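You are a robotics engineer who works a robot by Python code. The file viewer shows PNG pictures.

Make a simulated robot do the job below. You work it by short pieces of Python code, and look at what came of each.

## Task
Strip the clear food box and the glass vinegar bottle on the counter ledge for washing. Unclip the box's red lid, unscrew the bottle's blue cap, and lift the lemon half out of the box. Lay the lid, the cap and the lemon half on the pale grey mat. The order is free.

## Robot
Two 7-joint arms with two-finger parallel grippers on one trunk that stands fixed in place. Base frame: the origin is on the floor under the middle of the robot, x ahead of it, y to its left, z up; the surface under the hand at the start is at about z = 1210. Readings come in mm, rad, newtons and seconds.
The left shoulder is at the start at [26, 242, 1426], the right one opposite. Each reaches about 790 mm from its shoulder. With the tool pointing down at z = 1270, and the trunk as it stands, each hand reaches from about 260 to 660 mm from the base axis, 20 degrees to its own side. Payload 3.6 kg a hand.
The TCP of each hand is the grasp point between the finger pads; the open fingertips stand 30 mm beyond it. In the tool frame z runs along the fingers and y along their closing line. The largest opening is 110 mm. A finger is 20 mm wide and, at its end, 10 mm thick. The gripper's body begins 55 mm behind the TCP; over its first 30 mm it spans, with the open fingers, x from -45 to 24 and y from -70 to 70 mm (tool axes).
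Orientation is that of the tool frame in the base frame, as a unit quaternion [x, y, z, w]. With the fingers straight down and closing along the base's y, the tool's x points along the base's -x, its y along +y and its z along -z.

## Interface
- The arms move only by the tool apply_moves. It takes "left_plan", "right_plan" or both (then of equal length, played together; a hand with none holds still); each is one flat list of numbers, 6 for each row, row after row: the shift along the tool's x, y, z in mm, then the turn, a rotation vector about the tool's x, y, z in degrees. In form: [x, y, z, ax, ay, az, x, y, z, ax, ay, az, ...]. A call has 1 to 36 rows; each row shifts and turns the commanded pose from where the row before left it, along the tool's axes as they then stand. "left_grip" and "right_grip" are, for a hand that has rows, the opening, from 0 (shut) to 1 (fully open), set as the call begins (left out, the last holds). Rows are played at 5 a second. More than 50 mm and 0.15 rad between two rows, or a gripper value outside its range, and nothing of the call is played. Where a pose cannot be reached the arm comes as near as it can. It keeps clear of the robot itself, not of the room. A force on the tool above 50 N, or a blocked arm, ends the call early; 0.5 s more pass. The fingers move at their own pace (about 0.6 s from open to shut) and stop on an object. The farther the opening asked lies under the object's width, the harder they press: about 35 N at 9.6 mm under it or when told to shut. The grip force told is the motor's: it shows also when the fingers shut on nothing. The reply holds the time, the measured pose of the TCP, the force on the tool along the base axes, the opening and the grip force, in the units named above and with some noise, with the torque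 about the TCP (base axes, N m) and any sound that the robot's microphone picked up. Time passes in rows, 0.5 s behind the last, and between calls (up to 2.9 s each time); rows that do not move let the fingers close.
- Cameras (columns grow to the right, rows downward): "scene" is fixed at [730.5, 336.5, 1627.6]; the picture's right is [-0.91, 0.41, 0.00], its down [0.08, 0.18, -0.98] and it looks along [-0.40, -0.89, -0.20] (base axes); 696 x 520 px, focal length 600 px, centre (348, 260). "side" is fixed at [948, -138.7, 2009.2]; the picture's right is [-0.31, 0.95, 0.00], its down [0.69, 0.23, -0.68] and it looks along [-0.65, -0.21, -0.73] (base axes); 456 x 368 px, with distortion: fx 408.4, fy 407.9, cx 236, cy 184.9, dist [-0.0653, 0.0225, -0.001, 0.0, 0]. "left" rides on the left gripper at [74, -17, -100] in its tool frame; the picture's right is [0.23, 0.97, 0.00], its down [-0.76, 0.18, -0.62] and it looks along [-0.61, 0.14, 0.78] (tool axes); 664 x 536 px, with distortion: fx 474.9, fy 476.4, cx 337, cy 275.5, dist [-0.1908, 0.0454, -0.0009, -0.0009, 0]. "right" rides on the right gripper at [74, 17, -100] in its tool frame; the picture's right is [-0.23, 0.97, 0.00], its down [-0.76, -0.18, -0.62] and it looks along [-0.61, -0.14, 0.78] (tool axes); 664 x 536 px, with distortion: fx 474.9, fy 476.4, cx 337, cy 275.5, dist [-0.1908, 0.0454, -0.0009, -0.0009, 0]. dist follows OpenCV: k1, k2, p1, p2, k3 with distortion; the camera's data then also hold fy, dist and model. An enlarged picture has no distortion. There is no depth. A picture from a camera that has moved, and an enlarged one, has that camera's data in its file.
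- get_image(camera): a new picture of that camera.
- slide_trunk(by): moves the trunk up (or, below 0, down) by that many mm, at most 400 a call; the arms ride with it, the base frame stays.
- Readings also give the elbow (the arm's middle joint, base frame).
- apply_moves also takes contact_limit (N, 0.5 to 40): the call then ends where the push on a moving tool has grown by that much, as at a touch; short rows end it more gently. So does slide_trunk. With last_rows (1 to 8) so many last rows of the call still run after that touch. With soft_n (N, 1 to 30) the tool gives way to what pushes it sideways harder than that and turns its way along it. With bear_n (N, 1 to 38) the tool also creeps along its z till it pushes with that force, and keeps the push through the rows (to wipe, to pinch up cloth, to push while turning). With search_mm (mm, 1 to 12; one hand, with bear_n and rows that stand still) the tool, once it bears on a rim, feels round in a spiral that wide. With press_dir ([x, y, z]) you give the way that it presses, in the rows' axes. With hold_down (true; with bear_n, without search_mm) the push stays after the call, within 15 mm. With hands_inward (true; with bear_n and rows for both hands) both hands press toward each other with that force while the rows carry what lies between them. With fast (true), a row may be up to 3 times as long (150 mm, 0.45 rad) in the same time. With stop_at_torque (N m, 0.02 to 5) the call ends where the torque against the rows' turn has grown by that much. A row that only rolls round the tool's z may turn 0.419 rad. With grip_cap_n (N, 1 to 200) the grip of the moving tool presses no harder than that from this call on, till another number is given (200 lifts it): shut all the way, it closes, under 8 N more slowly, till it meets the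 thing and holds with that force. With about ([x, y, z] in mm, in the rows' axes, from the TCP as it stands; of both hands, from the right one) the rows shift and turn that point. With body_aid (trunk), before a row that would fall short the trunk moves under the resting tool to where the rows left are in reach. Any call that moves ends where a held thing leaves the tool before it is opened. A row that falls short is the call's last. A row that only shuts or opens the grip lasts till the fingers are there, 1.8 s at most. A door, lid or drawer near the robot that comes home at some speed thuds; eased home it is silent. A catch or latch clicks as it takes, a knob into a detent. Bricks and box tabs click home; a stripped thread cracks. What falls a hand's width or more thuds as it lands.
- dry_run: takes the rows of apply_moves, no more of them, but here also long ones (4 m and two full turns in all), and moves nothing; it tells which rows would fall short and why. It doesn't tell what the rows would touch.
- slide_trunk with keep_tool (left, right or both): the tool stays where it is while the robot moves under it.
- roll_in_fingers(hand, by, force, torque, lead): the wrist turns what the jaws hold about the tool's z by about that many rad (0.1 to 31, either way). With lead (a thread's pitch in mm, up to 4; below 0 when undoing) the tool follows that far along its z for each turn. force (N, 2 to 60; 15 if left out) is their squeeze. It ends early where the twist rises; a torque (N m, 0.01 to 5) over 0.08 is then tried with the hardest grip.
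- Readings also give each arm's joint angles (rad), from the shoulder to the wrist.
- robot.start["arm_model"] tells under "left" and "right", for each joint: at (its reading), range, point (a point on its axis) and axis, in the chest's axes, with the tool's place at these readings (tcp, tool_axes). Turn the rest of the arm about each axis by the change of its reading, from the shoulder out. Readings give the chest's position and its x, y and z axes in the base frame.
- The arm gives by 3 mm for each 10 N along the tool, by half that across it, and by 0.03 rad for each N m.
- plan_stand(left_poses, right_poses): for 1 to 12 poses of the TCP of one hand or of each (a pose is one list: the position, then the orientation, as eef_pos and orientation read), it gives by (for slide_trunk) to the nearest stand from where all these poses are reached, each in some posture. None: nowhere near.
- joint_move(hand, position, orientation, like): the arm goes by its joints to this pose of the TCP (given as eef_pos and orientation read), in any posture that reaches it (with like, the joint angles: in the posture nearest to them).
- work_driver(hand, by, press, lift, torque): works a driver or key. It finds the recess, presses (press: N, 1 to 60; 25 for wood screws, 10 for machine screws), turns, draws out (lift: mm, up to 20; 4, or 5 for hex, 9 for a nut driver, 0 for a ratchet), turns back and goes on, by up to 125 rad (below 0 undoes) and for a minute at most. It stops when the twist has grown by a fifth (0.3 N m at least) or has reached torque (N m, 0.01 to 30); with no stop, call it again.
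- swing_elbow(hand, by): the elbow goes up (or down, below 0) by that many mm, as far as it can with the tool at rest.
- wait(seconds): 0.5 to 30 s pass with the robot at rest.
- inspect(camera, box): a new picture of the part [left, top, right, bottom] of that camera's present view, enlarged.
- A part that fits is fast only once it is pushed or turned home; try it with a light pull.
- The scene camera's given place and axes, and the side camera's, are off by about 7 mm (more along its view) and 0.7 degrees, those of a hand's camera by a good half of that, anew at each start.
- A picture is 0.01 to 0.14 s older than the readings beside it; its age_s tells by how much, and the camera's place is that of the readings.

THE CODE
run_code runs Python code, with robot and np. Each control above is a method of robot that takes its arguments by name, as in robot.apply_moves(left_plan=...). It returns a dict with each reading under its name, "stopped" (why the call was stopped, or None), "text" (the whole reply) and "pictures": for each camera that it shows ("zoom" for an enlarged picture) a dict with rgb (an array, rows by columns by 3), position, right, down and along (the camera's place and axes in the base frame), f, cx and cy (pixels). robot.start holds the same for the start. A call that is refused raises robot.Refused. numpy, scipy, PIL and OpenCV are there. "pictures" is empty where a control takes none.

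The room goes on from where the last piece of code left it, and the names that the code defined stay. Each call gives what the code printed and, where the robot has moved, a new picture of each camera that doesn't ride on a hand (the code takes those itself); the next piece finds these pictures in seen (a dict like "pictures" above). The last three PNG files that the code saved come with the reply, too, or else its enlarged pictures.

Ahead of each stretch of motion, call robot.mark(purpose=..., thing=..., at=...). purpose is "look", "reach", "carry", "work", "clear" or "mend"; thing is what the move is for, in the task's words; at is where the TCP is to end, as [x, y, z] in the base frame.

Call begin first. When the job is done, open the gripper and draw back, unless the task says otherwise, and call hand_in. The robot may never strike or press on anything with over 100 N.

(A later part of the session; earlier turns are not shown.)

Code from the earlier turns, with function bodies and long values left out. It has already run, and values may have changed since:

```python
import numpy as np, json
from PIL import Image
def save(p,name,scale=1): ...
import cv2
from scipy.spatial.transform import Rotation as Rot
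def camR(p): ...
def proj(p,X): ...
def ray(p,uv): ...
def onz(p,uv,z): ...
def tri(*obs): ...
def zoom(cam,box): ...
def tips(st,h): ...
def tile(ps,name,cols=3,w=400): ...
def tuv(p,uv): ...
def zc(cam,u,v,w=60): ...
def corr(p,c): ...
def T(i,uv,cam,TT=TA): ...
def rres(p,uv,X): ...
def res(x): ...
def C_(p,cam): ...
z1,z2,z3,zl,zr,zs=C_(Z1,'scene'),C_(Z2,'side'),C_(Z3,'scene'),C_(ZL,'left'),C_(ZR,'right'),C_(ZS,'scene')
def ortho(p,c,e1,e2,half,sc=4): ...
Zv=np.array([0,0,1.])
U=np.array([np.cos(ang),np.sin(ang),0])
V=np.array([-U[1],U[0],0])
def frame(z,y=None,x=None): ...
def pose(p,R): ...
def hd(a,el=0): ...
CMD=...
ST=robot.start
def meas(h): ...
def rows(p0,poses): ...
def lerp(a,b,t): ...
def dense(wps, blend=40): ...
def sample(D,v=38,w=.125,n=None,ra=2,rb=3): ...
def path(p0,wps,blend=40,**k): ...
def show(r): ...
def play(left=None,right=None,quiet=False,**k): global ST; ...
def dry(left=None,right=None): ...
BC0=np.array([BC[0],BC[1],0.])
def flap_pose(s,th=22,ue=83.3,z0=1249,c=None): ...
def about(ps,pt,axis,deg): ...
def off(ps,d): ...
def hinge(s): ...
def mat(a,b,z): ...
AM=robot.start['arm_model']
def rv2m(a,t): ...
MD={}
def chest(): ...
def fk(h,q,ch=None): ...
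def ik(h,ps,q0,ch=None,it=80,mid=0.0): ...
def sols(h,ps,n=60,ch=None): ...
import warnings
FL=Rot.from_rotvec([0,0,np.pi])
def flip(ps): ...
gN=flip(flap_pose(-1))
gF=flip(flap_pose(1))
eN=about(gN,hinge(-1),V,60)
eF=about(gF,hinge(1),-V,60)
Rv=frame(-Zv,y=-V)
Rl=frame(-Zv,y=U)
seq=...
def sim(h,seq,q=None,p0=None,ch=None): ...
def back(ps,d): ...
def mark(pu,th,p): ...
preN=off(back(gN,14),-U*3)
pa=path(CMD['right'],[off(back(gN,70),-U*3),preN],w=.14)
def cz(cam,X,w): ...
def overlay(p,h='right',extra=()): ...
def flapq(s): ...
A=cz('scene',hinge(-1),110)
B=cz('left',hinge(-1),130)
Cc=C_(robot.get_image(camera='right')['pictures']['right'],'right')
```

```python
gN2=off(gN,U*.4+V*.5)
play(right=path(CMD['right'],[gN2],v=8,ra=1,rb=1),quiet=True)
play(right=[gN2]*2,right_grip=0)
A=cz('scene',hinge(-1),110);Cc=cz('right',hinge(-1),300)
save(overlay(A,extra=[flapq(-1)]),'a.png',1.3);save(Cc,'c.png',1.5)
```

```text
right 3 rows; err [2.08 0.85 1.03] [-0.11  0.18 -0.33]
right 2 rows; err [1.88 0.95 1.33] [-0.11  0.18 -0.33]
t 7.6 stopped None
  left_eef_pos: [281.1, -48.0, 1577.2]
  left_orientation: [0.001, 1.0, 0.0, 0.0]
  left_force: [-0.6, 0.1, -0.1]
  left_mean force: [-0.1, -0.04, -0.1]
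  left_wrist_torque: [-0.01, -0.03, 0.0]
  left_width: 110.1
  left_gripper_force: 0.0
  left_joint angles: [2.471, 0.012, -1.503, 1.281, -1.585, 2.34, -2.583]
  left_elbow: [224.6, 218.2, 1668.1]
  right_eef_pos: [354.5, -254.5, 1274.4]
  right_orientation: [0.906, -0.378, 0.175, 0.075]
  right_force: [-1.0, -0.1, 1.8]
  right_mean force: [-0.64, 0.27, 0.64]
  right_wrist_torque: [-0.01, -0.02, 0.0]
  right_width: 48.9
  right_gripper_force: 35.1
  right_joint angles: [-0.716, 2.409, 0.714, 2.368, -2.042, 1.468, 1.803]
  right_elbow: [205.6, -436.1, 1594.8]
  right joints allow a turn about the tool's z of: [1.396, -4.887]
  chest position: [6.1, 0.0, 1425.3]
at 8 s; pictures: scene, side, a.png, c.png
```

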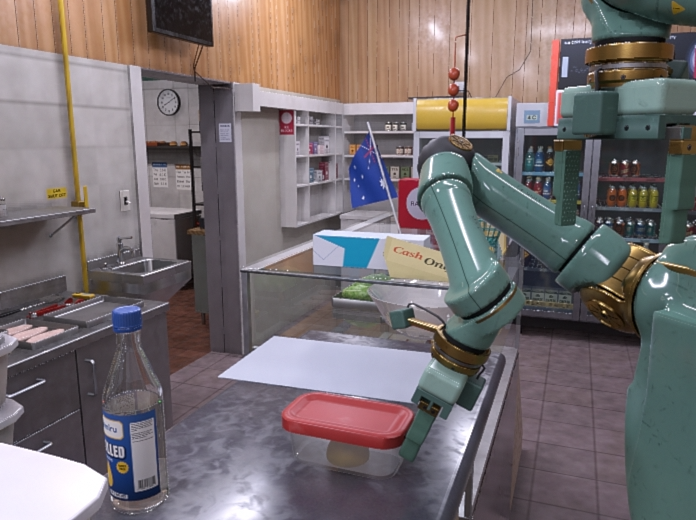

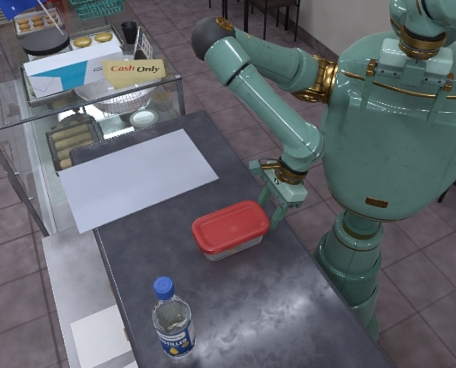

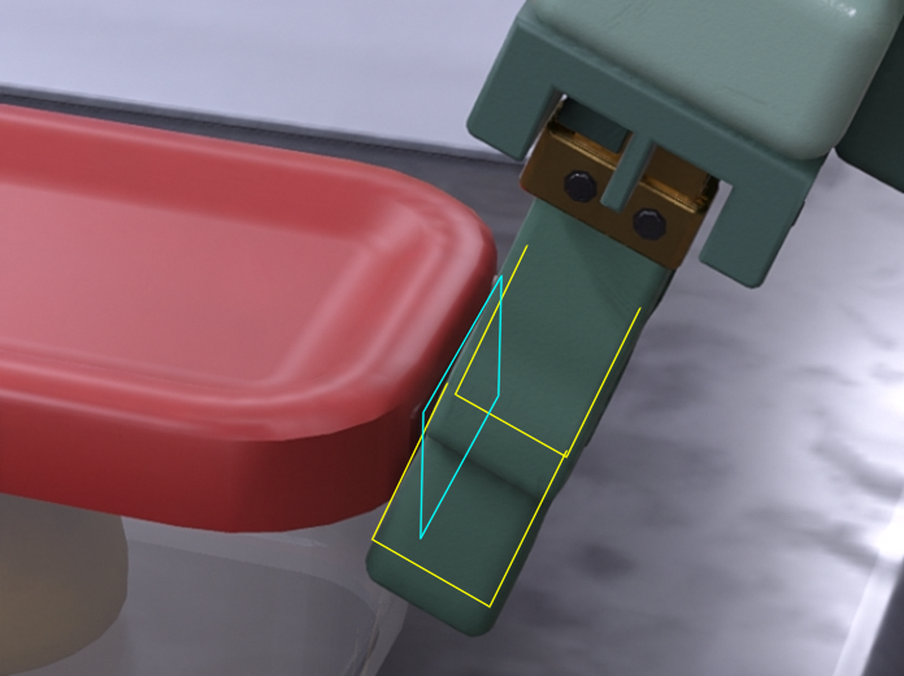

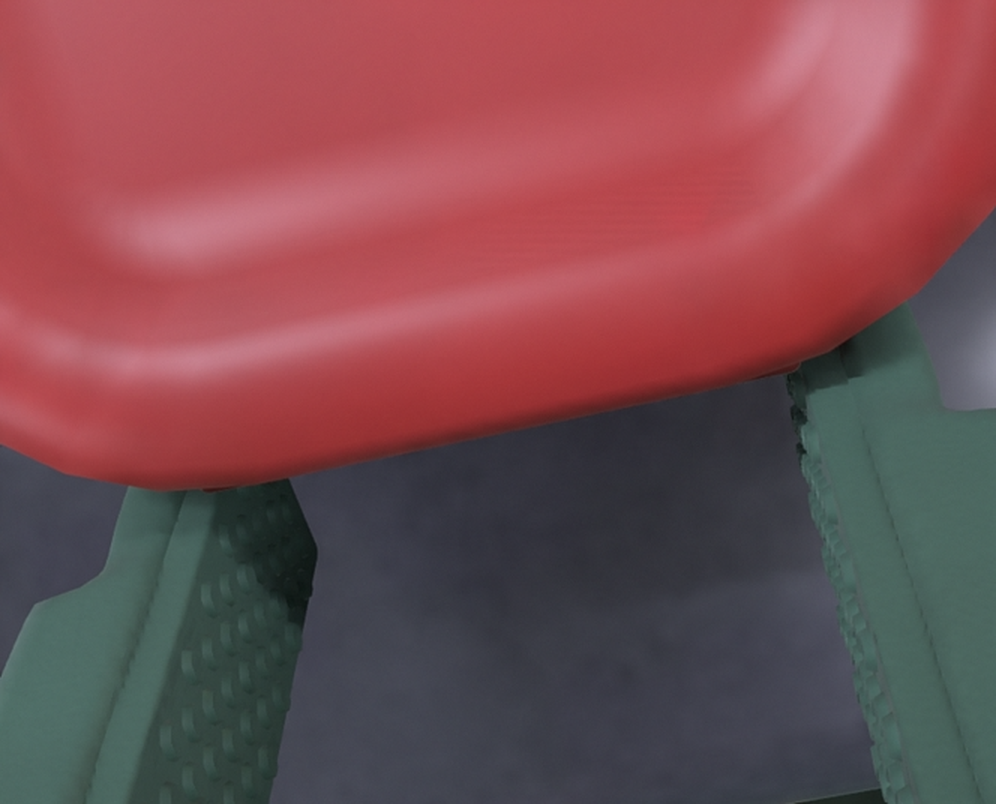

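```python
CMD['right']=meas('right');g=CMD['right']
mark('work',"box's red lid (near clip)",about(g,hinge(-1),V,60)[0])
play(right=[about(g,hinge(-1),V,a) for a in(2,6,11,16,21,26,30)])
A=cz('scene',hinge(-1)+U*40,160);Cc=cz('right',hinge(-1),300)
save(overlay(A,extra=[flapq(-1)]),'a.png',1.5);save(Cc,'c.png',1.2)
```

```text
right 7 rows; err [-1.69 -0.01 -1.43] [-0.2  -0.79  0.43]
t 9.4 stopped None
  left_eef_pos: [281.0, -48.1, 1577.3]
  left_orientation: [0.001, 1.0, 0.0, 0.0]
  left_force: [-0.5, 0.4, 0.4]
  left_wrist_torque: [-0.02, 0.01, -0.03]
  left_width: 110.1
  left_gripper_force: 0.1
  left_joint angles: [2.471, 0.014, -1.503, 1.281, -1.585, 2.34, -2.583]
  left_elbow: [224.6, 218.2, 1668.1]
  right_eef_pos: [355.6, -257.3, 1279.9]
  right_orientation: [0.923, -0.38, -0.059, -0.025]
  right_force: [0.0, -0.1, 2.0]
  right_wrist_torque: [-0.32, -0.28, 0.03]
  right_width: 48.9
  right_gripper_force: 34.7
  right_joint angles: [-0.78, 2.21, 0.77, 2.096, -1.539, 1.461, 1.248]
  right_elbow: [185.7, -479.8, 1552.6]
  right joints allow a turn about the tool's z of: [1.745, -4.189]
  chest position: [6.0, -0.1, 1425.3]
at 9 s; pictures: scene, side, a.png, c.png
```

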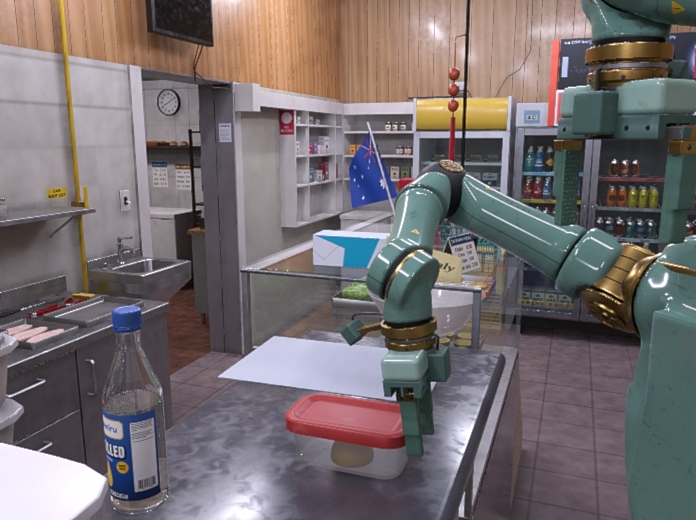

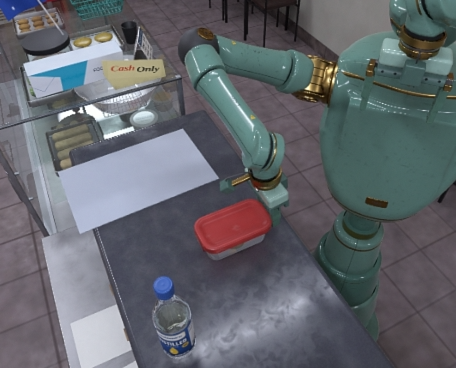

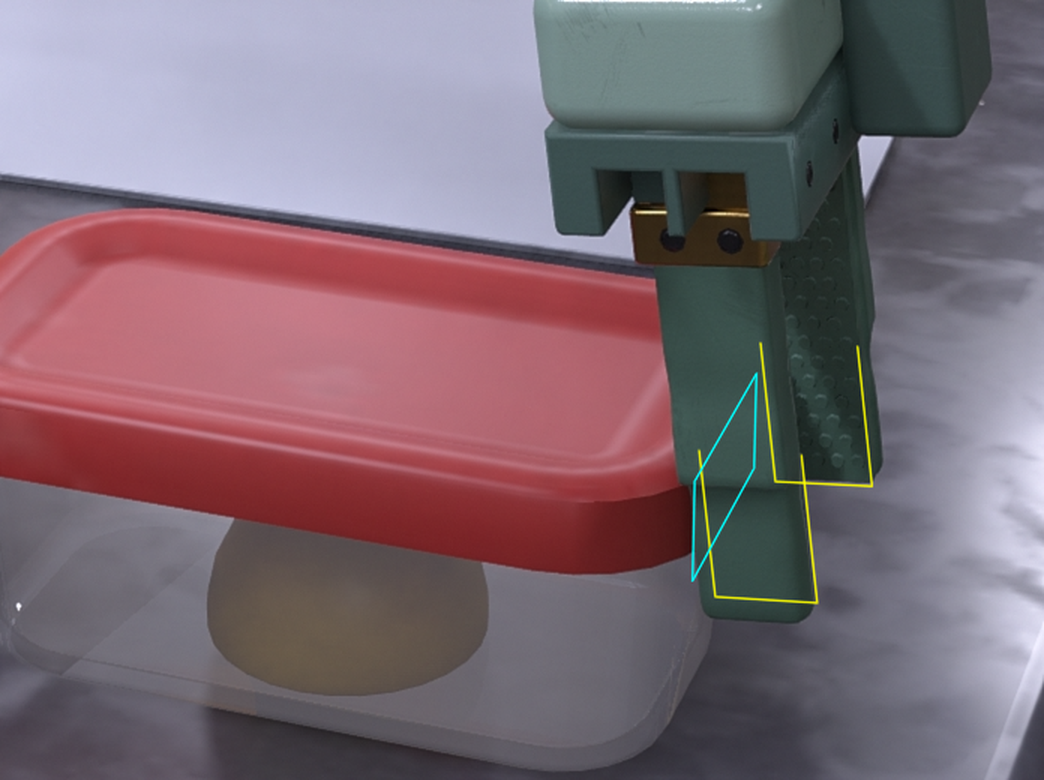

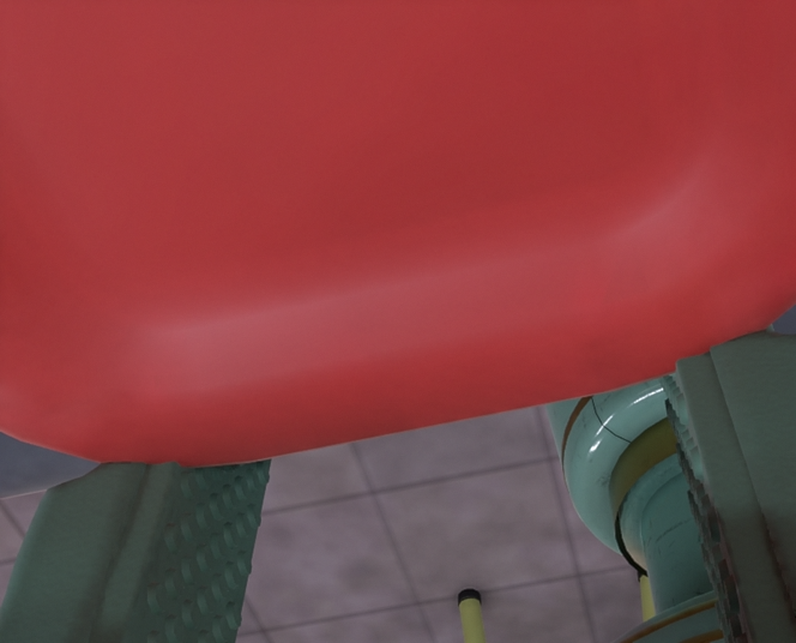

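```python
A=cz('scene',hinge(-1)-Zv*8,60);B=cz('left',hinge(-1),130);Cc=cz('side',hinge(-1),70)
save(A,'a.png',1.3);save(overlay(B,extra=[flapq(-1)]),'b.png',1.5);save(C_(zoom('scene',[270,375,430,495]),'scene'),'c.png',1)
```

```text
at 9 s; pictures: a.png, b.png, c.png
```

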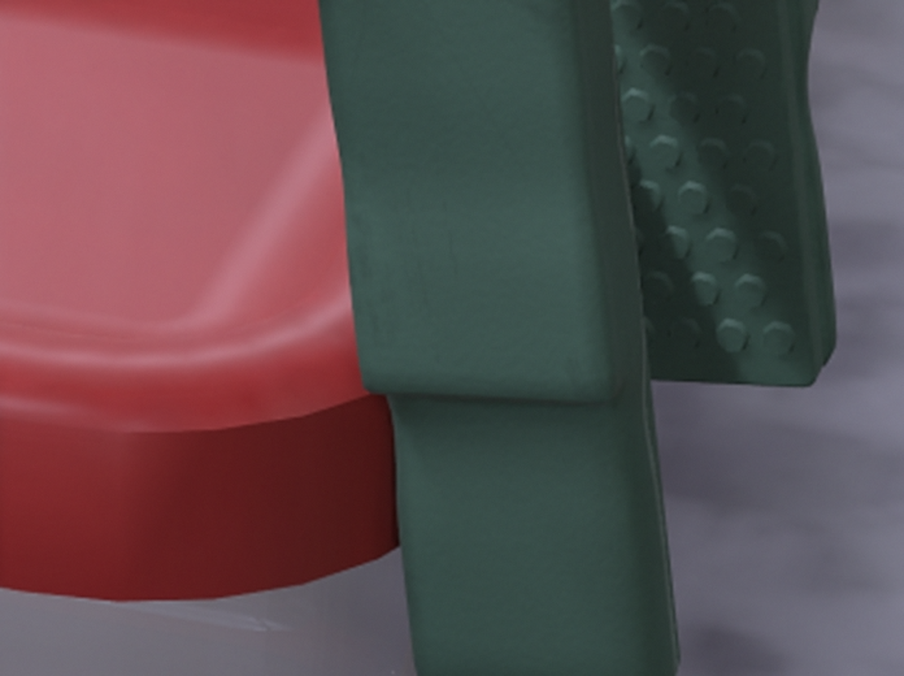

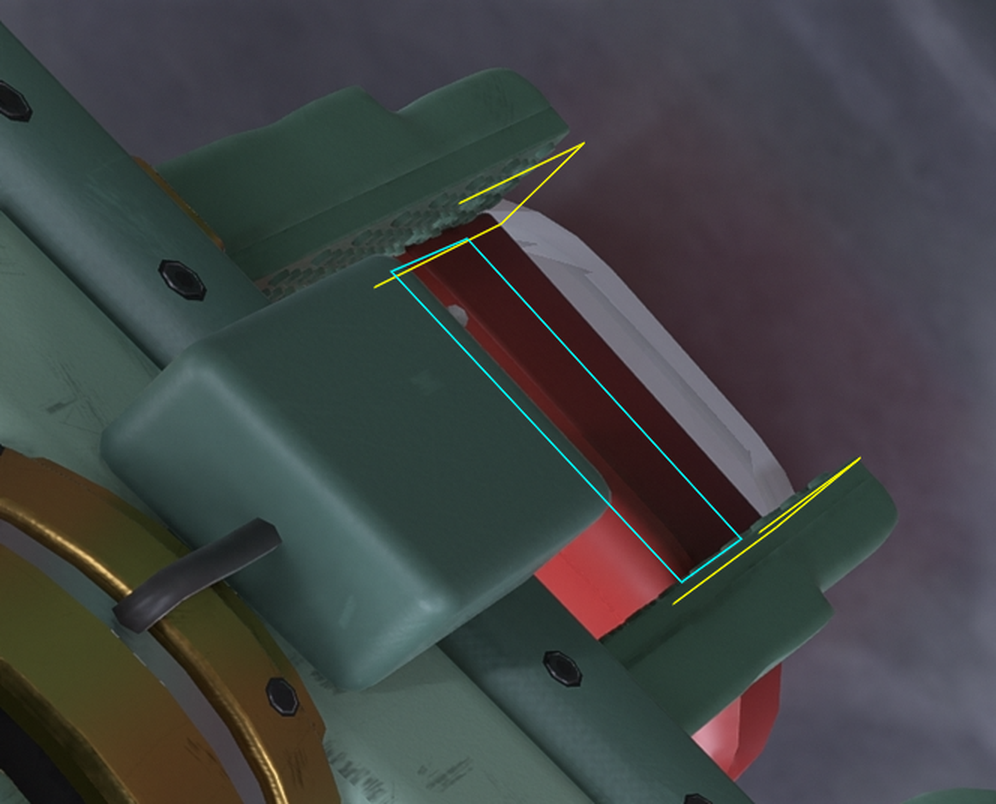

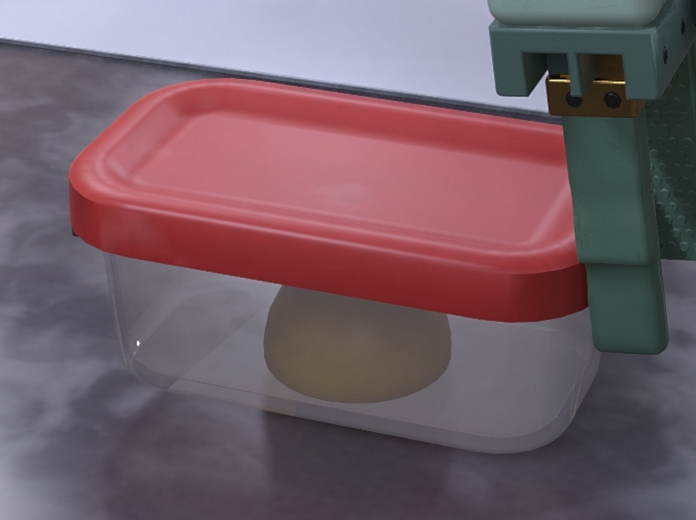

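```python
CMD['right']=meas('right');g=CMD['right'];hp=BC0-U*88.3+Zv*1272
play(right=[about(g,hp,V,a) for a in(2,5,8,11,14,16)])
A=cz('scene',hinge(-1)+U*40,160);B=cz('left',hinge(-1),130)
save(A,'a.png',1.3);save(overlay(B,extra=[flapq(-1)]),'b.png',1.3)
```

```text
right 6 rows; err [-0.94 -0.56  1.25] [ 0.13  0.37 -0.  ]
t 10.9 stopped None
  left_eef_pos: [281.3, -47.9, 1577.2]
  left_orientation: [0.001, 1.0, 0.0, 0.0]
  left_force: [-0.2, -0.6, 0.3]
  left_wrist_torque: [-0.03, 0.03, -0.05]
  left_width: 110.1
  left_gripper_force: 0.1
  left_joint angles: [2.471, 0.014, -1.501, 1.283, -1.585, 2.339, -2.58]
  left_elbow: [223.3, 216.4, 1667.8]
  right_eef_pos: [356.4, -259.6, 1282.9]
  right_orientation: [0.905, -0.373, -0.19, -0.078]
  right_force: [-2.2, 0.3, 1.1]
  right_wrist_torque: [-0.14, -0.16, -0.03]
  right_width: 48.9
  right_gripper_force: 34.6
  right_joint angles: [-0.895, 2.171, 0.819, 1.918, -1.326, 1.573, 0.976]
  right_elbow: [190.9, -490.1, 1529.0]
  right joints allow a turn about the tool's z of: [2.094, -3.84]
  chest position: [6.2, 0.0, 1425.7]
at 11 s; pictures: scene, side, a.png, b.png
```

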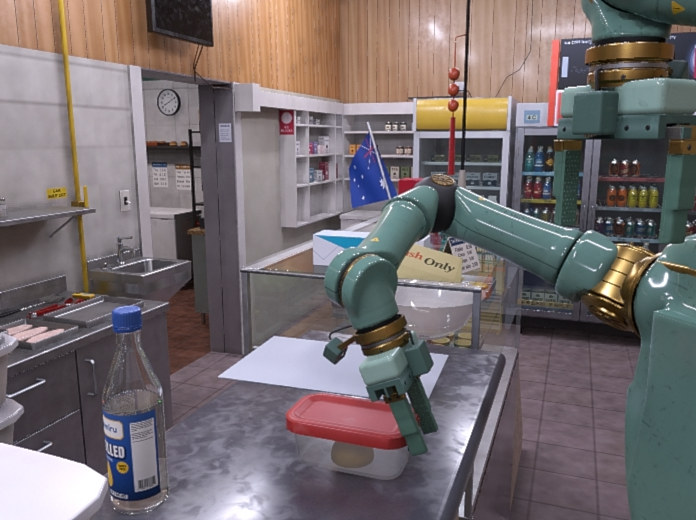

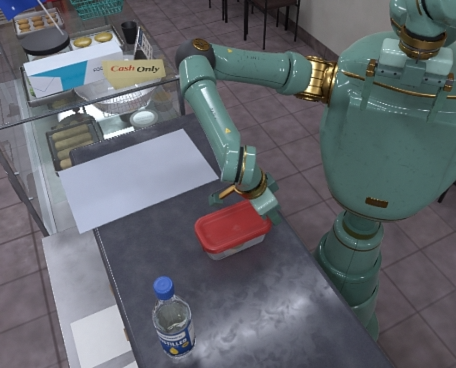

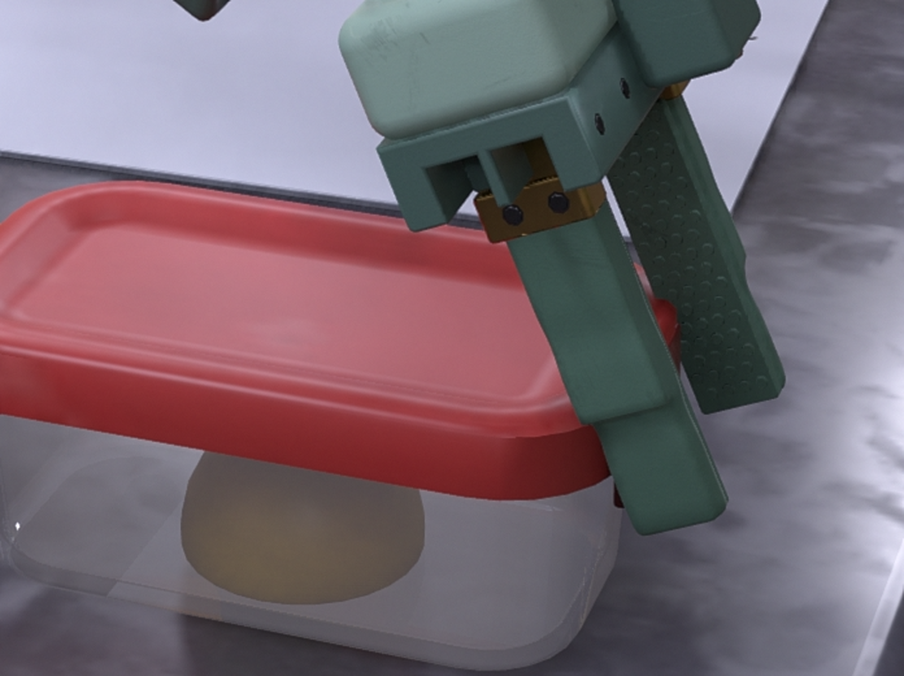

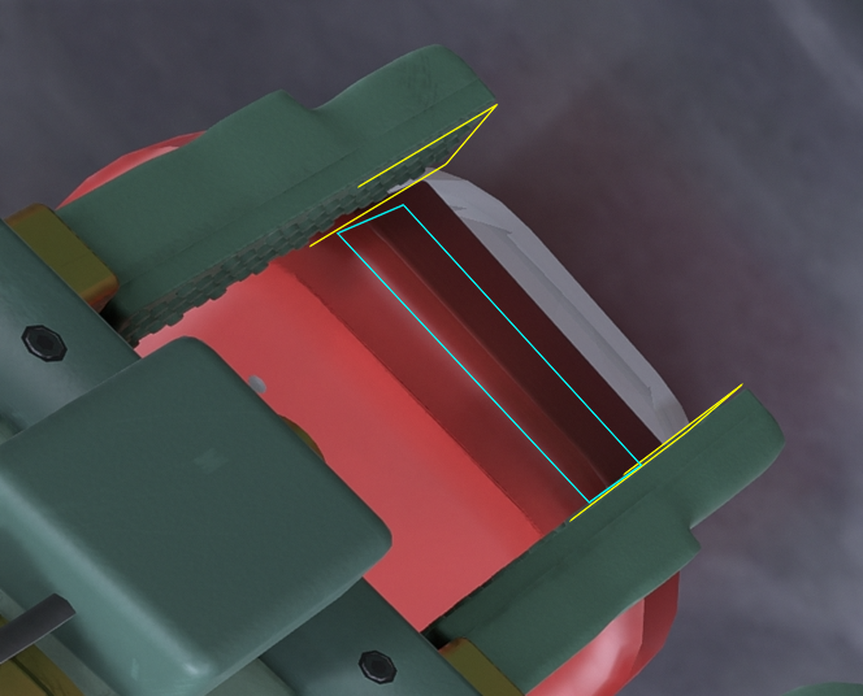

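```python
A=C_(zoom('scene',[270,375,430,495]),'scene');B=C_(zoom('side',[180,185,285,270]),'side');Cc=C_(robot.get_image(camera='right')['pictures']['right'],'right')
c=BC0-U*5.8+Zv*1274.5
Image.fromarray(np.vstack([np.hstack([ortho(p,cc,U,V,(90,60)) for p,cc in q]) for q in([(A,c),(B,c)],[(z1,BC0+Zv*1274.5),(z2,BC0+Zv*1274.5)])])).save('a.png')
Image.fromarray(ortho(Cc,c,U,V,(100,60),5)).save('b.png')
BC1=BC0-U*5.8
for yy in(V,-V):
    RH=frame(hd(-45,45),y=yy);LH=(BC1-U*42+Zv*1277,RH)
    LN=(flap_pose(-1,45,c=BC1,ue=87,z0=1252)[0],RH)
    sq=[back(LH,70),LH,back(LN,20),LN,off(LN,-U*20+Zv*10),(np.array([470,-120,1330.]),frame(hd(-40,15),y=yy)),(np.array([545,-190,1310.]),frame(hd(-40,15),y=yy))]
    sim('left',sq)
    print(robot.plan_stand(left_poses=[pose(*s) for s in sq])['text'])
```

```text
[ 354. -257. 1326.] [ 2.02 -0.33 -1.78  1.56 -2.25  1.09 -2.05] [ 288.  115. 1541.] 0.0
[ 389. -292. 1277.] [ 1.47 -0.38 -1.52  1.32 -2.74  1.39 -2.51] [ 303.   99. 1395.] 0.028
[ 332. -236. 1280.] [ 1.9  -0.29 -1.81  1.71 -2.48  1.19 -1.93] [ 304.  125. 1509.] 0.006
[ 342. -246. 1266.] [ 1.94 -0.34 -1.89  1.65 -2.43  1.08 -1.87] [ 296.  111. 1515.] 0.0
[ 328. -231. 1276.] [ 2.   -0.31 -1.88  1.74 -2.43  1.09 -1.81] [ 293.  119. 1533.] 0.0
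[ 470. -120. 1330.] [ 2.08  0.29 -2.06  1.92 -2.84  1.01 -1.68] [ 303.  306. 1558.] 0.448
[ 545. -190. 1310.] [ 1.85 -0.03 -2.02  1.37 -2.84  0.74 -1.68] [ 329.  206. 1495.] 0.47
by: 0.0
[ 354. -257. 1326.] [ 1.86 -0.3  -1.66  1.56 -2.42  1.28  0.95] [ 305.  121. 1501.] 0.0
[ 389. -292. 1277.] [ 1.47 -0.38 -1.52  1.32 -2.74  1.39  0.64] [ 303.   99. 1395.] 0.028
[ 332. -236. 1280.] [ 1.84 -0.28 -1.77  1.71 -2.54  1.26  1.15] [ 310.  128. 1493.] 0.006
[ 342. -246. 1266.] [ 1.88 -0.33 -1.85  1.65 -2.48  1.14  1.21] [ 303.  115. 1500.] 0.0
[ 328. -231. 1276.] [ 1.94 -0.3  -1.85  1.74 -2.47  1.15  1.28] [ 300.  123. 1519.] 0.0
[ 470. -120. 1330.] [ 1.93  0.27 -1.92  1.87 -2.84  1.01  1.31] [ 319.  300. 1519.] 0.329
[ 545. -190. 1310.] [ 1.77  0.02 -1.91  1.38 -2.84  0.77  1.31] [ 335.  222. 1472.] 0.5
by: -100.0
at 11 s; pictures: scene, side, a.png, b.png
```

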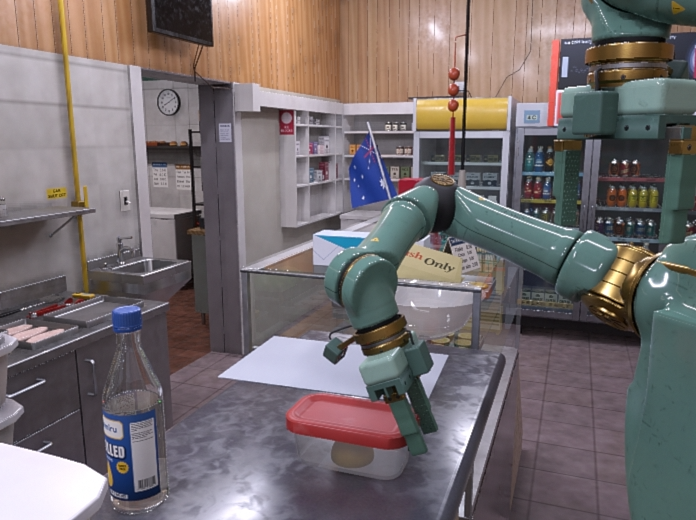

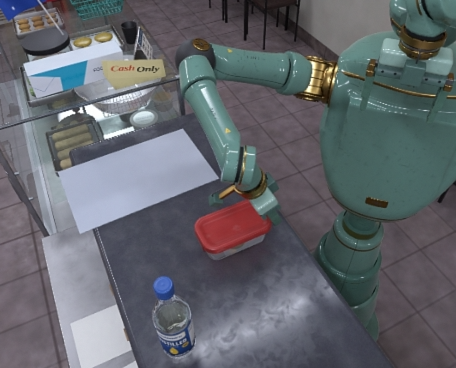

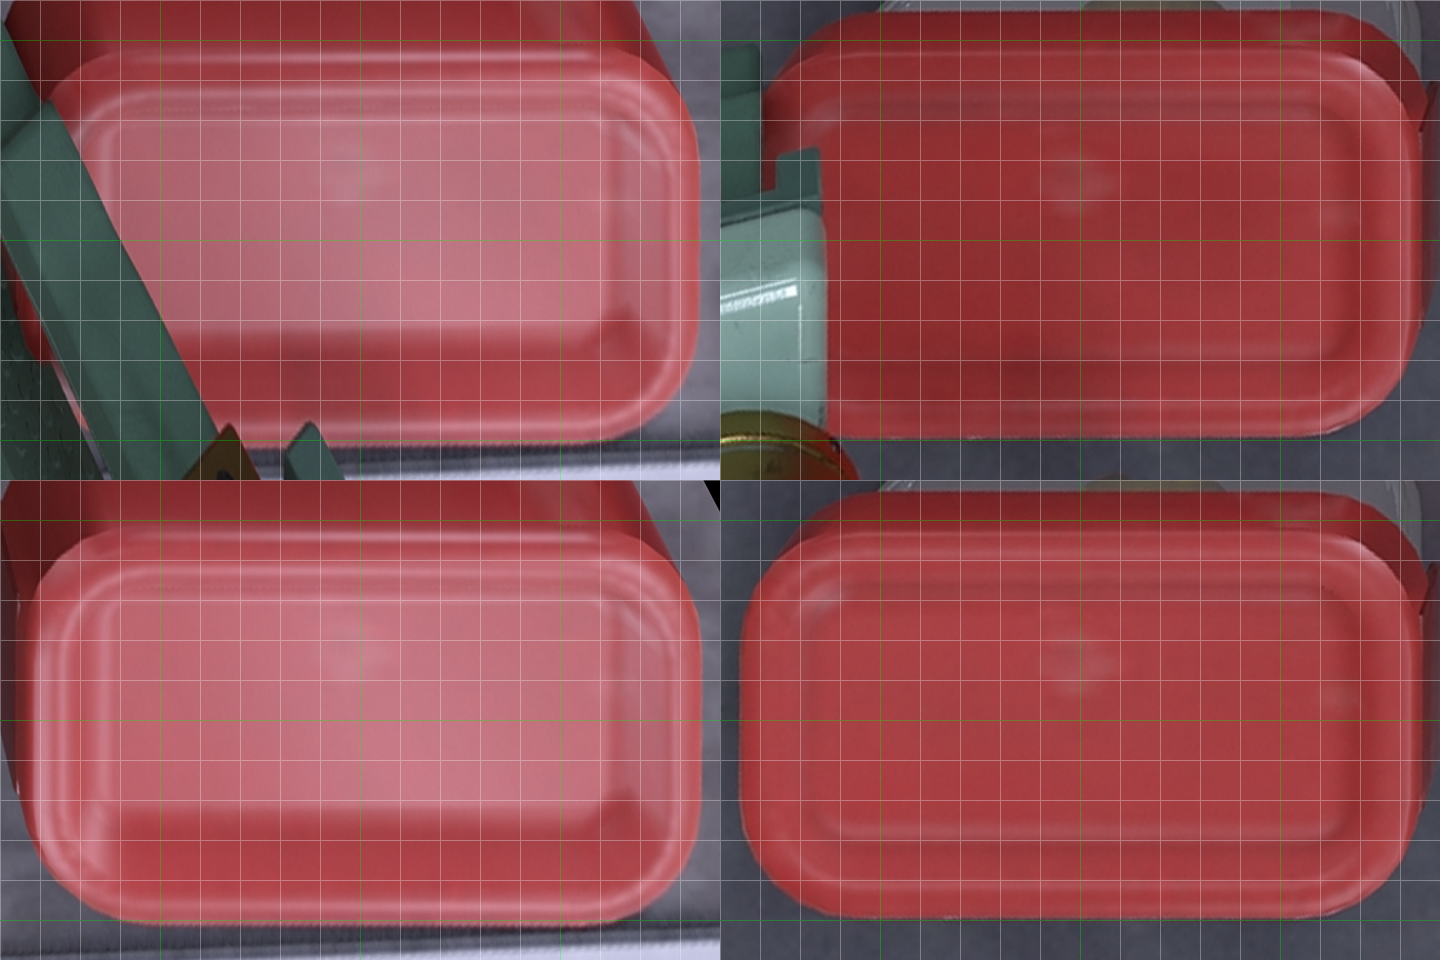

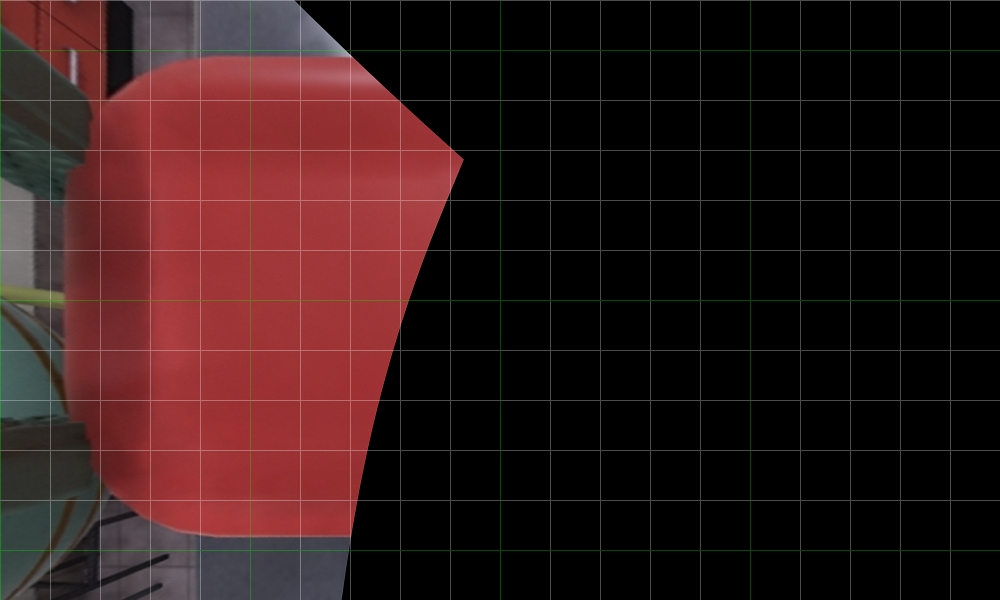

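```python
BC1=BC0-U*6.1+V*.5
def marg(h,q): rg=MD[h]['rg'];return np.minimum(q-rg[:,0],rg[:,1]-q).min()
for nm,ps in [('LH45',(BC1-U*50+Zv*1280,frame(hd(-45,45),y=V))),('LH30',(BC1-U*55+Zv*1277,frame(hd(-45,30),y=V))),('LN30',(BC1-U*110+Zv*1260,frame(hd(-45,30),y=V))),('B',(np.array([530,-170,1320.]),frame(hd(-35,25),x=-Zv))),('B2',(np.array([530,-170,1320.]),frame(hd(-15,25),x=-Zv))),('B3',(np.array([530,-170,1320.]),frame(hd(-70,25),x=-Zv)))]:
    print(nm)
    for q in sols('left',ps,80): print('  ',q,fk('left',q)[2][3].round(),round(marg('left',q),2))
for el,uu in((45,50),(35,55),(25,55)):
    RH=frame(hd(-45,el),y=V);LH=(BC1-U*uu+Zv*1279,RH);LN=(flap_pose(-1,90-el,c=BC1,ue=88,z0=1253)[0],RH)
    dry(left=[back(LH,70),LH,back(LN,20),LN,off(LN,-U*20+Zv*10)])
```

```text
LH45
   [ 1.54 -0.38 -1.57  1.35  1.23 -1.35  1.47] [ 304.   99. 1414.] 0.02
   [ 1.54 -0.38 -1.57  1.35 -2.67  1.35 -2.43] [ 304.   99. 1414.] 0.02
LH30
   [ 0.92 -0.38 -1.23  1.52  0.54 -1.5   1.19] [ 250.  100. 1259.] 0.02
   [ 1.39 -0.31 -1.59  1.52  0.79 -1.34  1.64] [ 309.  120. 1370.] 0.09
   [ 0.91 -0.38 -1.23  1.52  2.81  1.5  -2.83] [ 250.  100. 1259.] 0.02
   [ 1.82 -0.38 -1.91  1.52 -2.81  1.07 -1.72] [ 300.  100. 1480.] 0.02
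LN30
   [ 0.51 -0.38 -1.11  1.77  0.35 -1.63  0.94] [ 171.  102. 1186.] 0.02
   [ 1.39 -0.22 -1.67  1.77  0.78 -1.49  1.83] [ 318.  147. 1365.] 0.18
   [ 0.81 -0.27 -1.29  1.77  2.68  1.65 -2.86] [ 240.  131. 1226.] 0.13
B
   [ 0.91 -0.23 -0.85  1.49  0.5  -1.38  0.86] [ 271.  149. 1254.] 0.17
   [ 1.29 -0.03 -1.31  1.49  0.71 -1.24  1.32] [ 326.  206. 1342.] 0.37
   [ 1.85 -0.06 -1.96  1.49  0.81 -0.9   1.89] [ 328.  195. 1495.] 0.34
   [ 2.27 -0.38 -2.48  1.49  0.58 -0.55  2.65] [ 260.  109. 1586.] 0.02
   [ 0.77 -0.38 -0.66  1.49  2.73  1.39  2.98] [ 235.  109. 1234.] 0.02
   [ 1.81 -0.05 -1.9   1.49 -2.83  0.93 -1.79] [ 331.  200. 1483.] 0.04
B2
   [ 1.03 -0.3  -1.03  1.38  0.37 -1.65  1.41] [ 280.  126. 1284.] 0.1
   [ 1.84 -0.22 -1.93  1.38  1.05 -1.34  2.15] [ 317.  146. 1490.] 0.18
   [ 0.9  -0.38 -0.89  1.38  2.39  1.61 -2.87] [ 255.  105. 1262.] 0.02
   [ 1.99 -0.3  -2.11  1.38 -2.67  1.19 -1.55] [ 299.  127. 1527.] 0.11
B3
   [ 0.85 -0.38 -0.35  1.31  1.11 -1.49 -0.14] [ 255.  117. 1253.] 0.02
   [ 1.1  -0.04 -0.89  1.31  1.38 -1.06  0.03] [ 308.  207. 1295.] 0.36
   [ 1.49  0.12 -1.52  1.31  1.66 -0.53  0.07] [ 338.  249. 1398.] 0.52
   [ 1.77  0.07 -1.93  1.31  2.21 -0.19 -0.29] [ 335.  237. 1473.] 0.47
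   [ 1.85  0.04 -2.05  1.31  2.84 -0.12 -0.84] [ 331.  228. 1493.] 0.02
   [ 1.93 -0.01 -2.19  1.31 -2.42 -0.15 -1.74] [ 325.  214. 1514.] 0.38
   [ 2.05 -0.12 -2.4   1.31 -1.72 -0.32 -2.15] [ 311.  186. 1543.] 0.17
   [ 0.97 -0.17 -0.65  1.31 -2.57  1.26  2.42] [ 287.  172. 1267.] 0.23
   [ 1.88  0.02 -2.1   1.31  0.01  0.12  1.91] [ 329.  224. 1500.] 0.42
   [ 1.92 -0.01 -2.17  1.31  0.56  0.14  1.41] [ 326.  216. 1512.] 0.4
   [ 2.04 -0.1  -2.37  1.31  1.23  0.3   0.86] [ 313.  190. 1540.] 0.19
every row is in reach
every row is in reach
left hand would fall short: row 2, 3, 4, 5 (row 2: joint 2, 5 at its end (1 is at the shoulder); short by 47.0 mm and 0.017 rad; another posture of the arm reaches the last pose; with body_aid the robot looks for a place from which the rows are in reach)
at 11 s; pictures: scene, side
```

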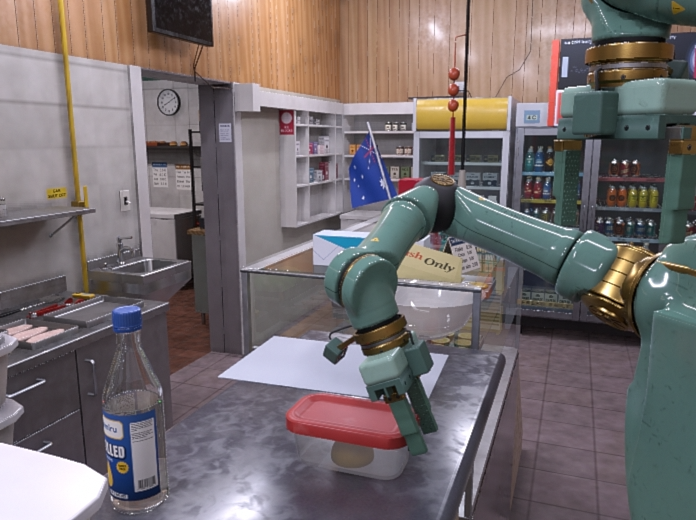

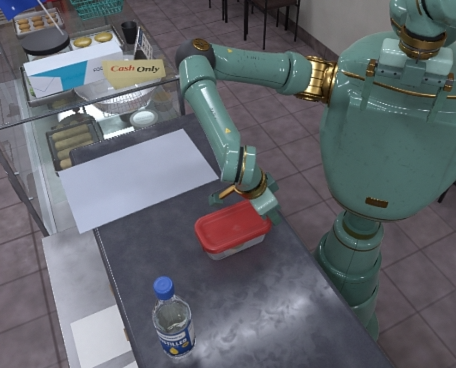

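```python
RH=frame(hd(-45,40),y=V);LH=(BC1-U*58+Zv*1279,RH)
gF=flip(flap_pose(1,29,ue=85.8,z0=1248,c=BC1));preF=off(back(gF,10),U*3)
CMD['right']=meas('right');g=CMD['right']
pl=path(CMD['left'],[back(LH,85),LH],blend=50,v=36,rb=4);n=len(pl)
pr=[g]+path(g,[off(g,Zv*48-U*2),(np.r_[preF[0][:2],1330]+U*8,gF[1]),preF],blend=22,n=n-1)
print(n);dry(left=pl,right=pr)
for ps in pr:
    print([((X-BC1)@U).round(0).item() for X in [ps[0]+ps[1].apply([x,0,30]) for x in(-10,10)]],[round(float((ps[0]+ps[1].apply([x,0,30]))[2])) for x in(-10,10)])
```

```text
15
every row is in reach
[-109.0, -90.0] [1259, 1251]
[-109.0, -91.0] [1268, 1260]
[-110.0, -91.0] [1285, 1277]
[-99.0, -81.0] [1306, 1298]
[-75.0, -57.0] [1308, 1299]
[-50.0, -32.0] [1308, 1299]
[-25.0, -7.0] [1308, 1299]
[0.0, 18.0] [1308, 1299]
[25.0, 43.0] [1308, 1299]
[50.0, 68.0] [1308, 1299]
[75.0, 93.0] [1308, 1299]
[92.0, 110.0] [1294, 1284]
[90.0, 108.0] [1275, 1266]
[88.0, 106.0] [1263, 1253]
[87.0, 105.0] [1257, 1247]
at 11 s; pictures: scene, side
```

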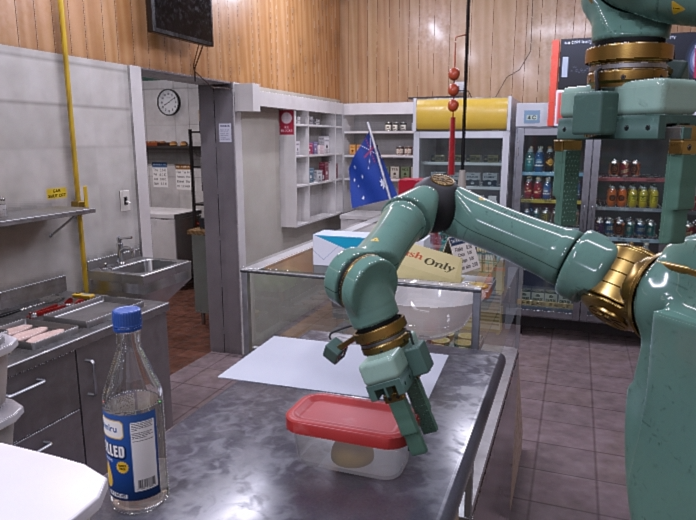

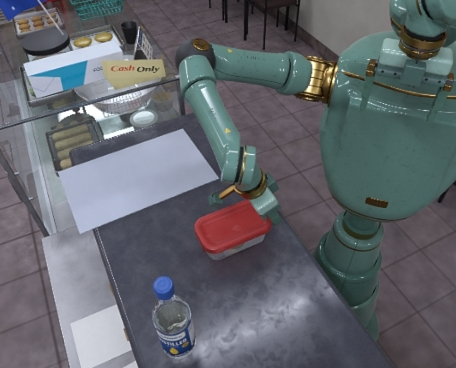

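```python
n=18
pl=path(CMD['left'],[back(LH,85),LH],blend=50,n=n,rb=5)
pr=[g]+path(g,[off(g,Zv*48-U*2),(np.r_[preF[0][:2],1330]+U*8,gF[1]),preF],blend=22,n=n-1)
mark('mend',"box and its red lid (far clip)",gF[0])
play(left=pl,right=pr,right_grip=.6)
def flapq(s,c=None):
    c=BC1 if c is None else c
    return [c+s*U*84.6+V*v+Zv*z for v,z in[(-24.2,1271.2),(24.2,1271.2),(24.2,1250.4),(-24.2,1250.4)]]
def lidq(c=None,z=1274.5):
    c=BC1 if c is None else c
    return [c+U*(su*57+25.2*np.cos(a))+V*(sv*23+25.2*np.sin(a))+Zv*z for k,(su,sv) in enumerate([(1,1),(-1,1),(-1,-1),(1,-1)]) for a in np.linspace(k*np.pi/2,(k+1)*np.pi/2,7)]
def pic(c): return C_(robot.get_image(camera=c)['pictures'][c],c)
A=pic('left');B=cz('right',BC1+U*85+Zv*1260,260)
save(overlay(A,'left',[flapq(-1),lidq()]),'a.png',1.5);save(overlay(B,'right',[flapq(1),lidq()]),'b.png',1.5)
```

```text
left 18 rows; err [-2.81  1.35  3.5 ] [0.24 0.1  0.06]
right 18 rows; err [ 1.89 -2.36 13.26] [ 0.12  0.28 -0.05]
t 14.9 stopped None
  left_eef_pos: [374.6, -278.9, 1282.5]
  left_orientation: [0.347, 0.838, -0.16, 0.389]
  left_force: [0.3, -0.5, 0.9]
  left_wrist_torque: [0.02, 0.0, -0.01]
  left_width: 110.1
  left_gripper_force: 0.0
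  left_joint angles: [1.826, -0.377, -1.822, 1.47, -2.52, 1.094, -2.0]
  left_elbow: [299.0, 102.7, 1488.0]
  right_eef_pos: [498.5, -401.8, 1291.4]
  right_orientation: [0.894, -0.371, -0.234, -0.096]
  right_force: [0.2, -0.2, 0.2]
  right_wrist_torque: [-0.02, -0.03, -0.02]
  right_width: 66.0
  right_gripper_force: 0.1
  right_joint angles: [-1.164, 2.562, 0.475, 0.717, -1.148, 2.178, -0.152]
  right_elbow: [283.0, -401.4, 1502.7]
  right hand out of reach, approached as far as the arm can: row 17 (row 17: joint 1, 2 at its end (1 is at the shoulder); short by 11.0 mm and 0.0 rad)
  left joints allow a turn about the tool's z of: [1.047, -5.411]
  right joints allow a turn about the tool's z of: [3.142, -2.793]
  chest position: [6.3, -0.2, 1425.5]
at 15 s; pictures: scene, side, a.png, b.png
```

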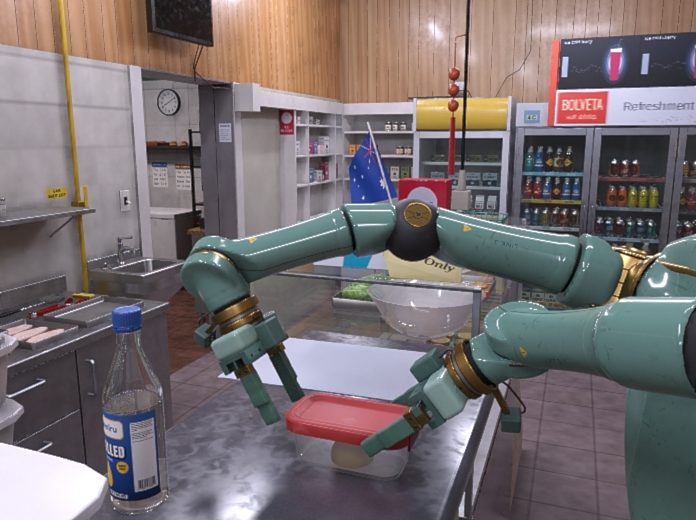

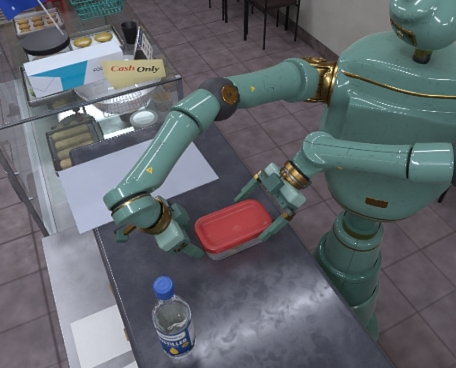

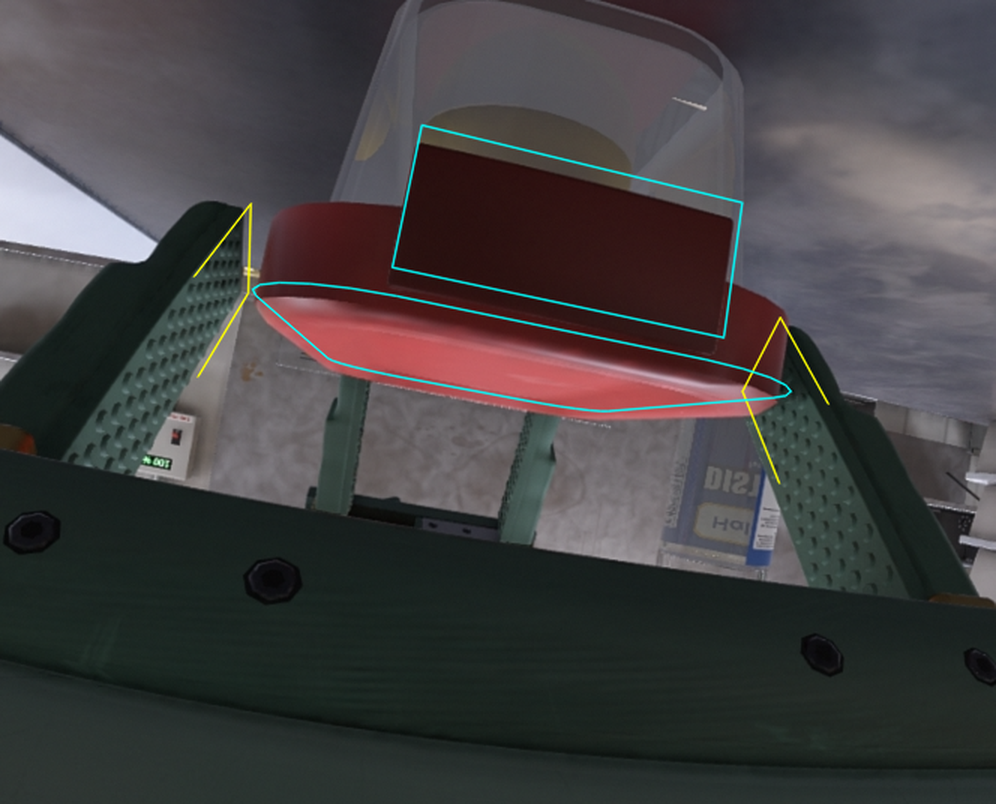

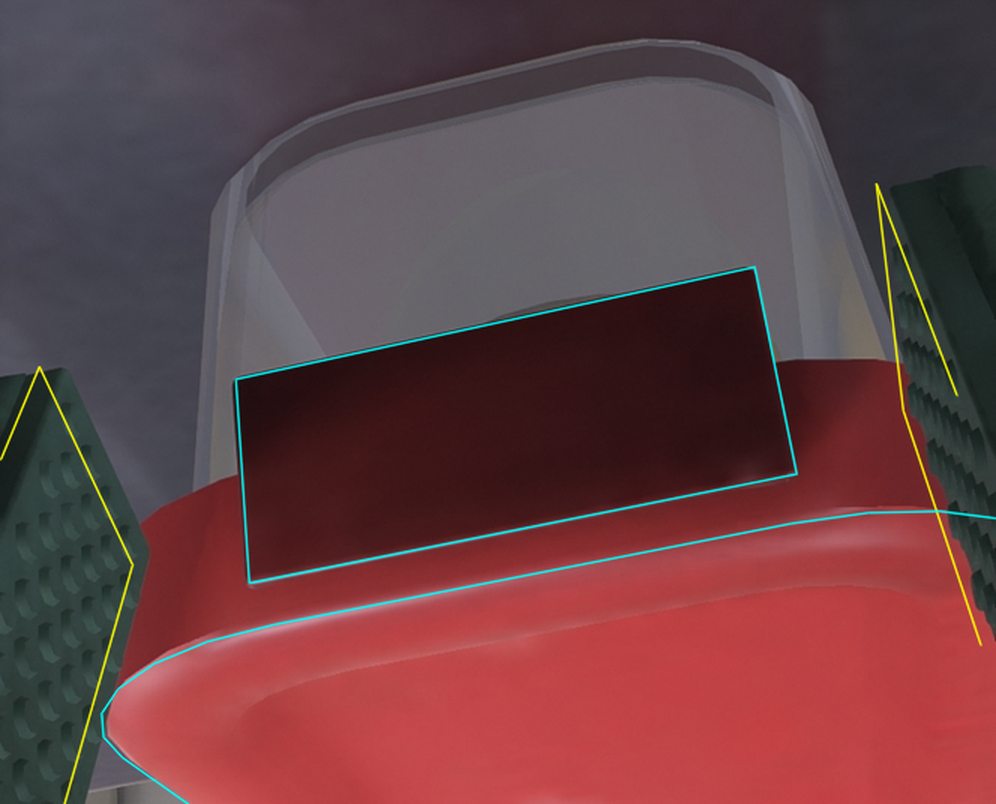

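```python
CMD['right']=meas('right');CMD['left']=meas('left')
gF=flip(flap_pose(1,22,ue=84.9,z0=1248,c=BC1));gF=off(gF,V*.7)
pr=path(CMD['right'],[off(back(gF,5),U*4),gF],blend=5,n=6,ra=1,rb=2);pl=path(CMD['left'],[LH],n=3,ra=0,rb=1)+[LH]*3
sim('right',[gF]);r=dry(left=pl,right=pr)
if 'every row' in r['text']:
    mark('reach',"box and its red lid (far clip)",gF[0])
    play(left=pl,right=pr,quiet=True)
    play(left=[LH],left_grip=0)
    A=cz('scene',BC1+U*60+Zv*1260,120);B=cz('right',BC1+U*85+Zv*1260,290)
    save(overlay(A,'right',[flapq(1),lidq()]),'a.png',1.5);save(overlay(B,'right',[flapq(1),lidq()]),'b.png',1.5)
    def edge(h,c=None):
        c=BC1 if c is None else c;t,R=meas(h)
        for x in(-10,10):
            X=t+R.apply([x,0,30]);print(h,'corner u,v,z',round((X-c)@U,1),round((X-c)@V,1),round(X[2],1))
    edge('right')
```

```text
[ 490. -392. 1272.] [-1.06  2.48  0.52  1.01 -1.13  1.83  0.16] [ 262. -423. 1524.] 0.015
every row is in reach
left 6 rows; err [ 0.59  0.95 -0.8 ] [-0.09 -0.04  0.06]
right 6 rows; err [-0.67  0.12  0.43] [-0.16 -0.12  0.12]
left 1 rows; err [ 0.29  1.05 -0.8 ] [-0.18 -0.12  0.18]
t 18.2 stopped None
  left_eef_pos: [377.7, -279.2, 1278.2]
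  left_orientation: [0.345, 0.837, -0.162, 0.392]
  left_force: [0.8, -0.5, 2.7]
  left_mean force: [0.51, -0.73, 0.99]
  left_wrist_torque: [-0.01, -0.02, 0.01]
  left_width: 97.2
  left_gripper_force: 34.9
  left_joint angles: [1.817, -0.377, -1.829, 1.463, -2.531, 1.086, -1.991]
  left_elbow: [300.2, 105.1, 1482.6]
  right_eef_pos: [489.4, -391.9, 1272.6]
  right_orientation: [0.907, -0.376, -0.175, -0.072]
  right_force: [-0.1, -0.5, -0.3]
  right_mean force: [-0.05, 0.02, 0.18]
  right_wrist_torque: [0.02, -0.01, 0.03]
  right_width: 66.0
  right_gripper_force: 0.0
  right_joint angles: [-1.045, 2.473, 0.511, 1.04, -1.121, 1.815, 0.176]
  right_elbow: [260.1, -425.6, 1526.7]
  left joints allow a turn about the tool's z of: [1.047, -5.411]
  chest position: [6.6, -0.3, 1425.5]
right corner u,v,z 79.7 0.2 1248.5
right corner u,v,z 98.3 0.2 1241.0
at 18 s; pictures: scene, side, a.png, b.png
```

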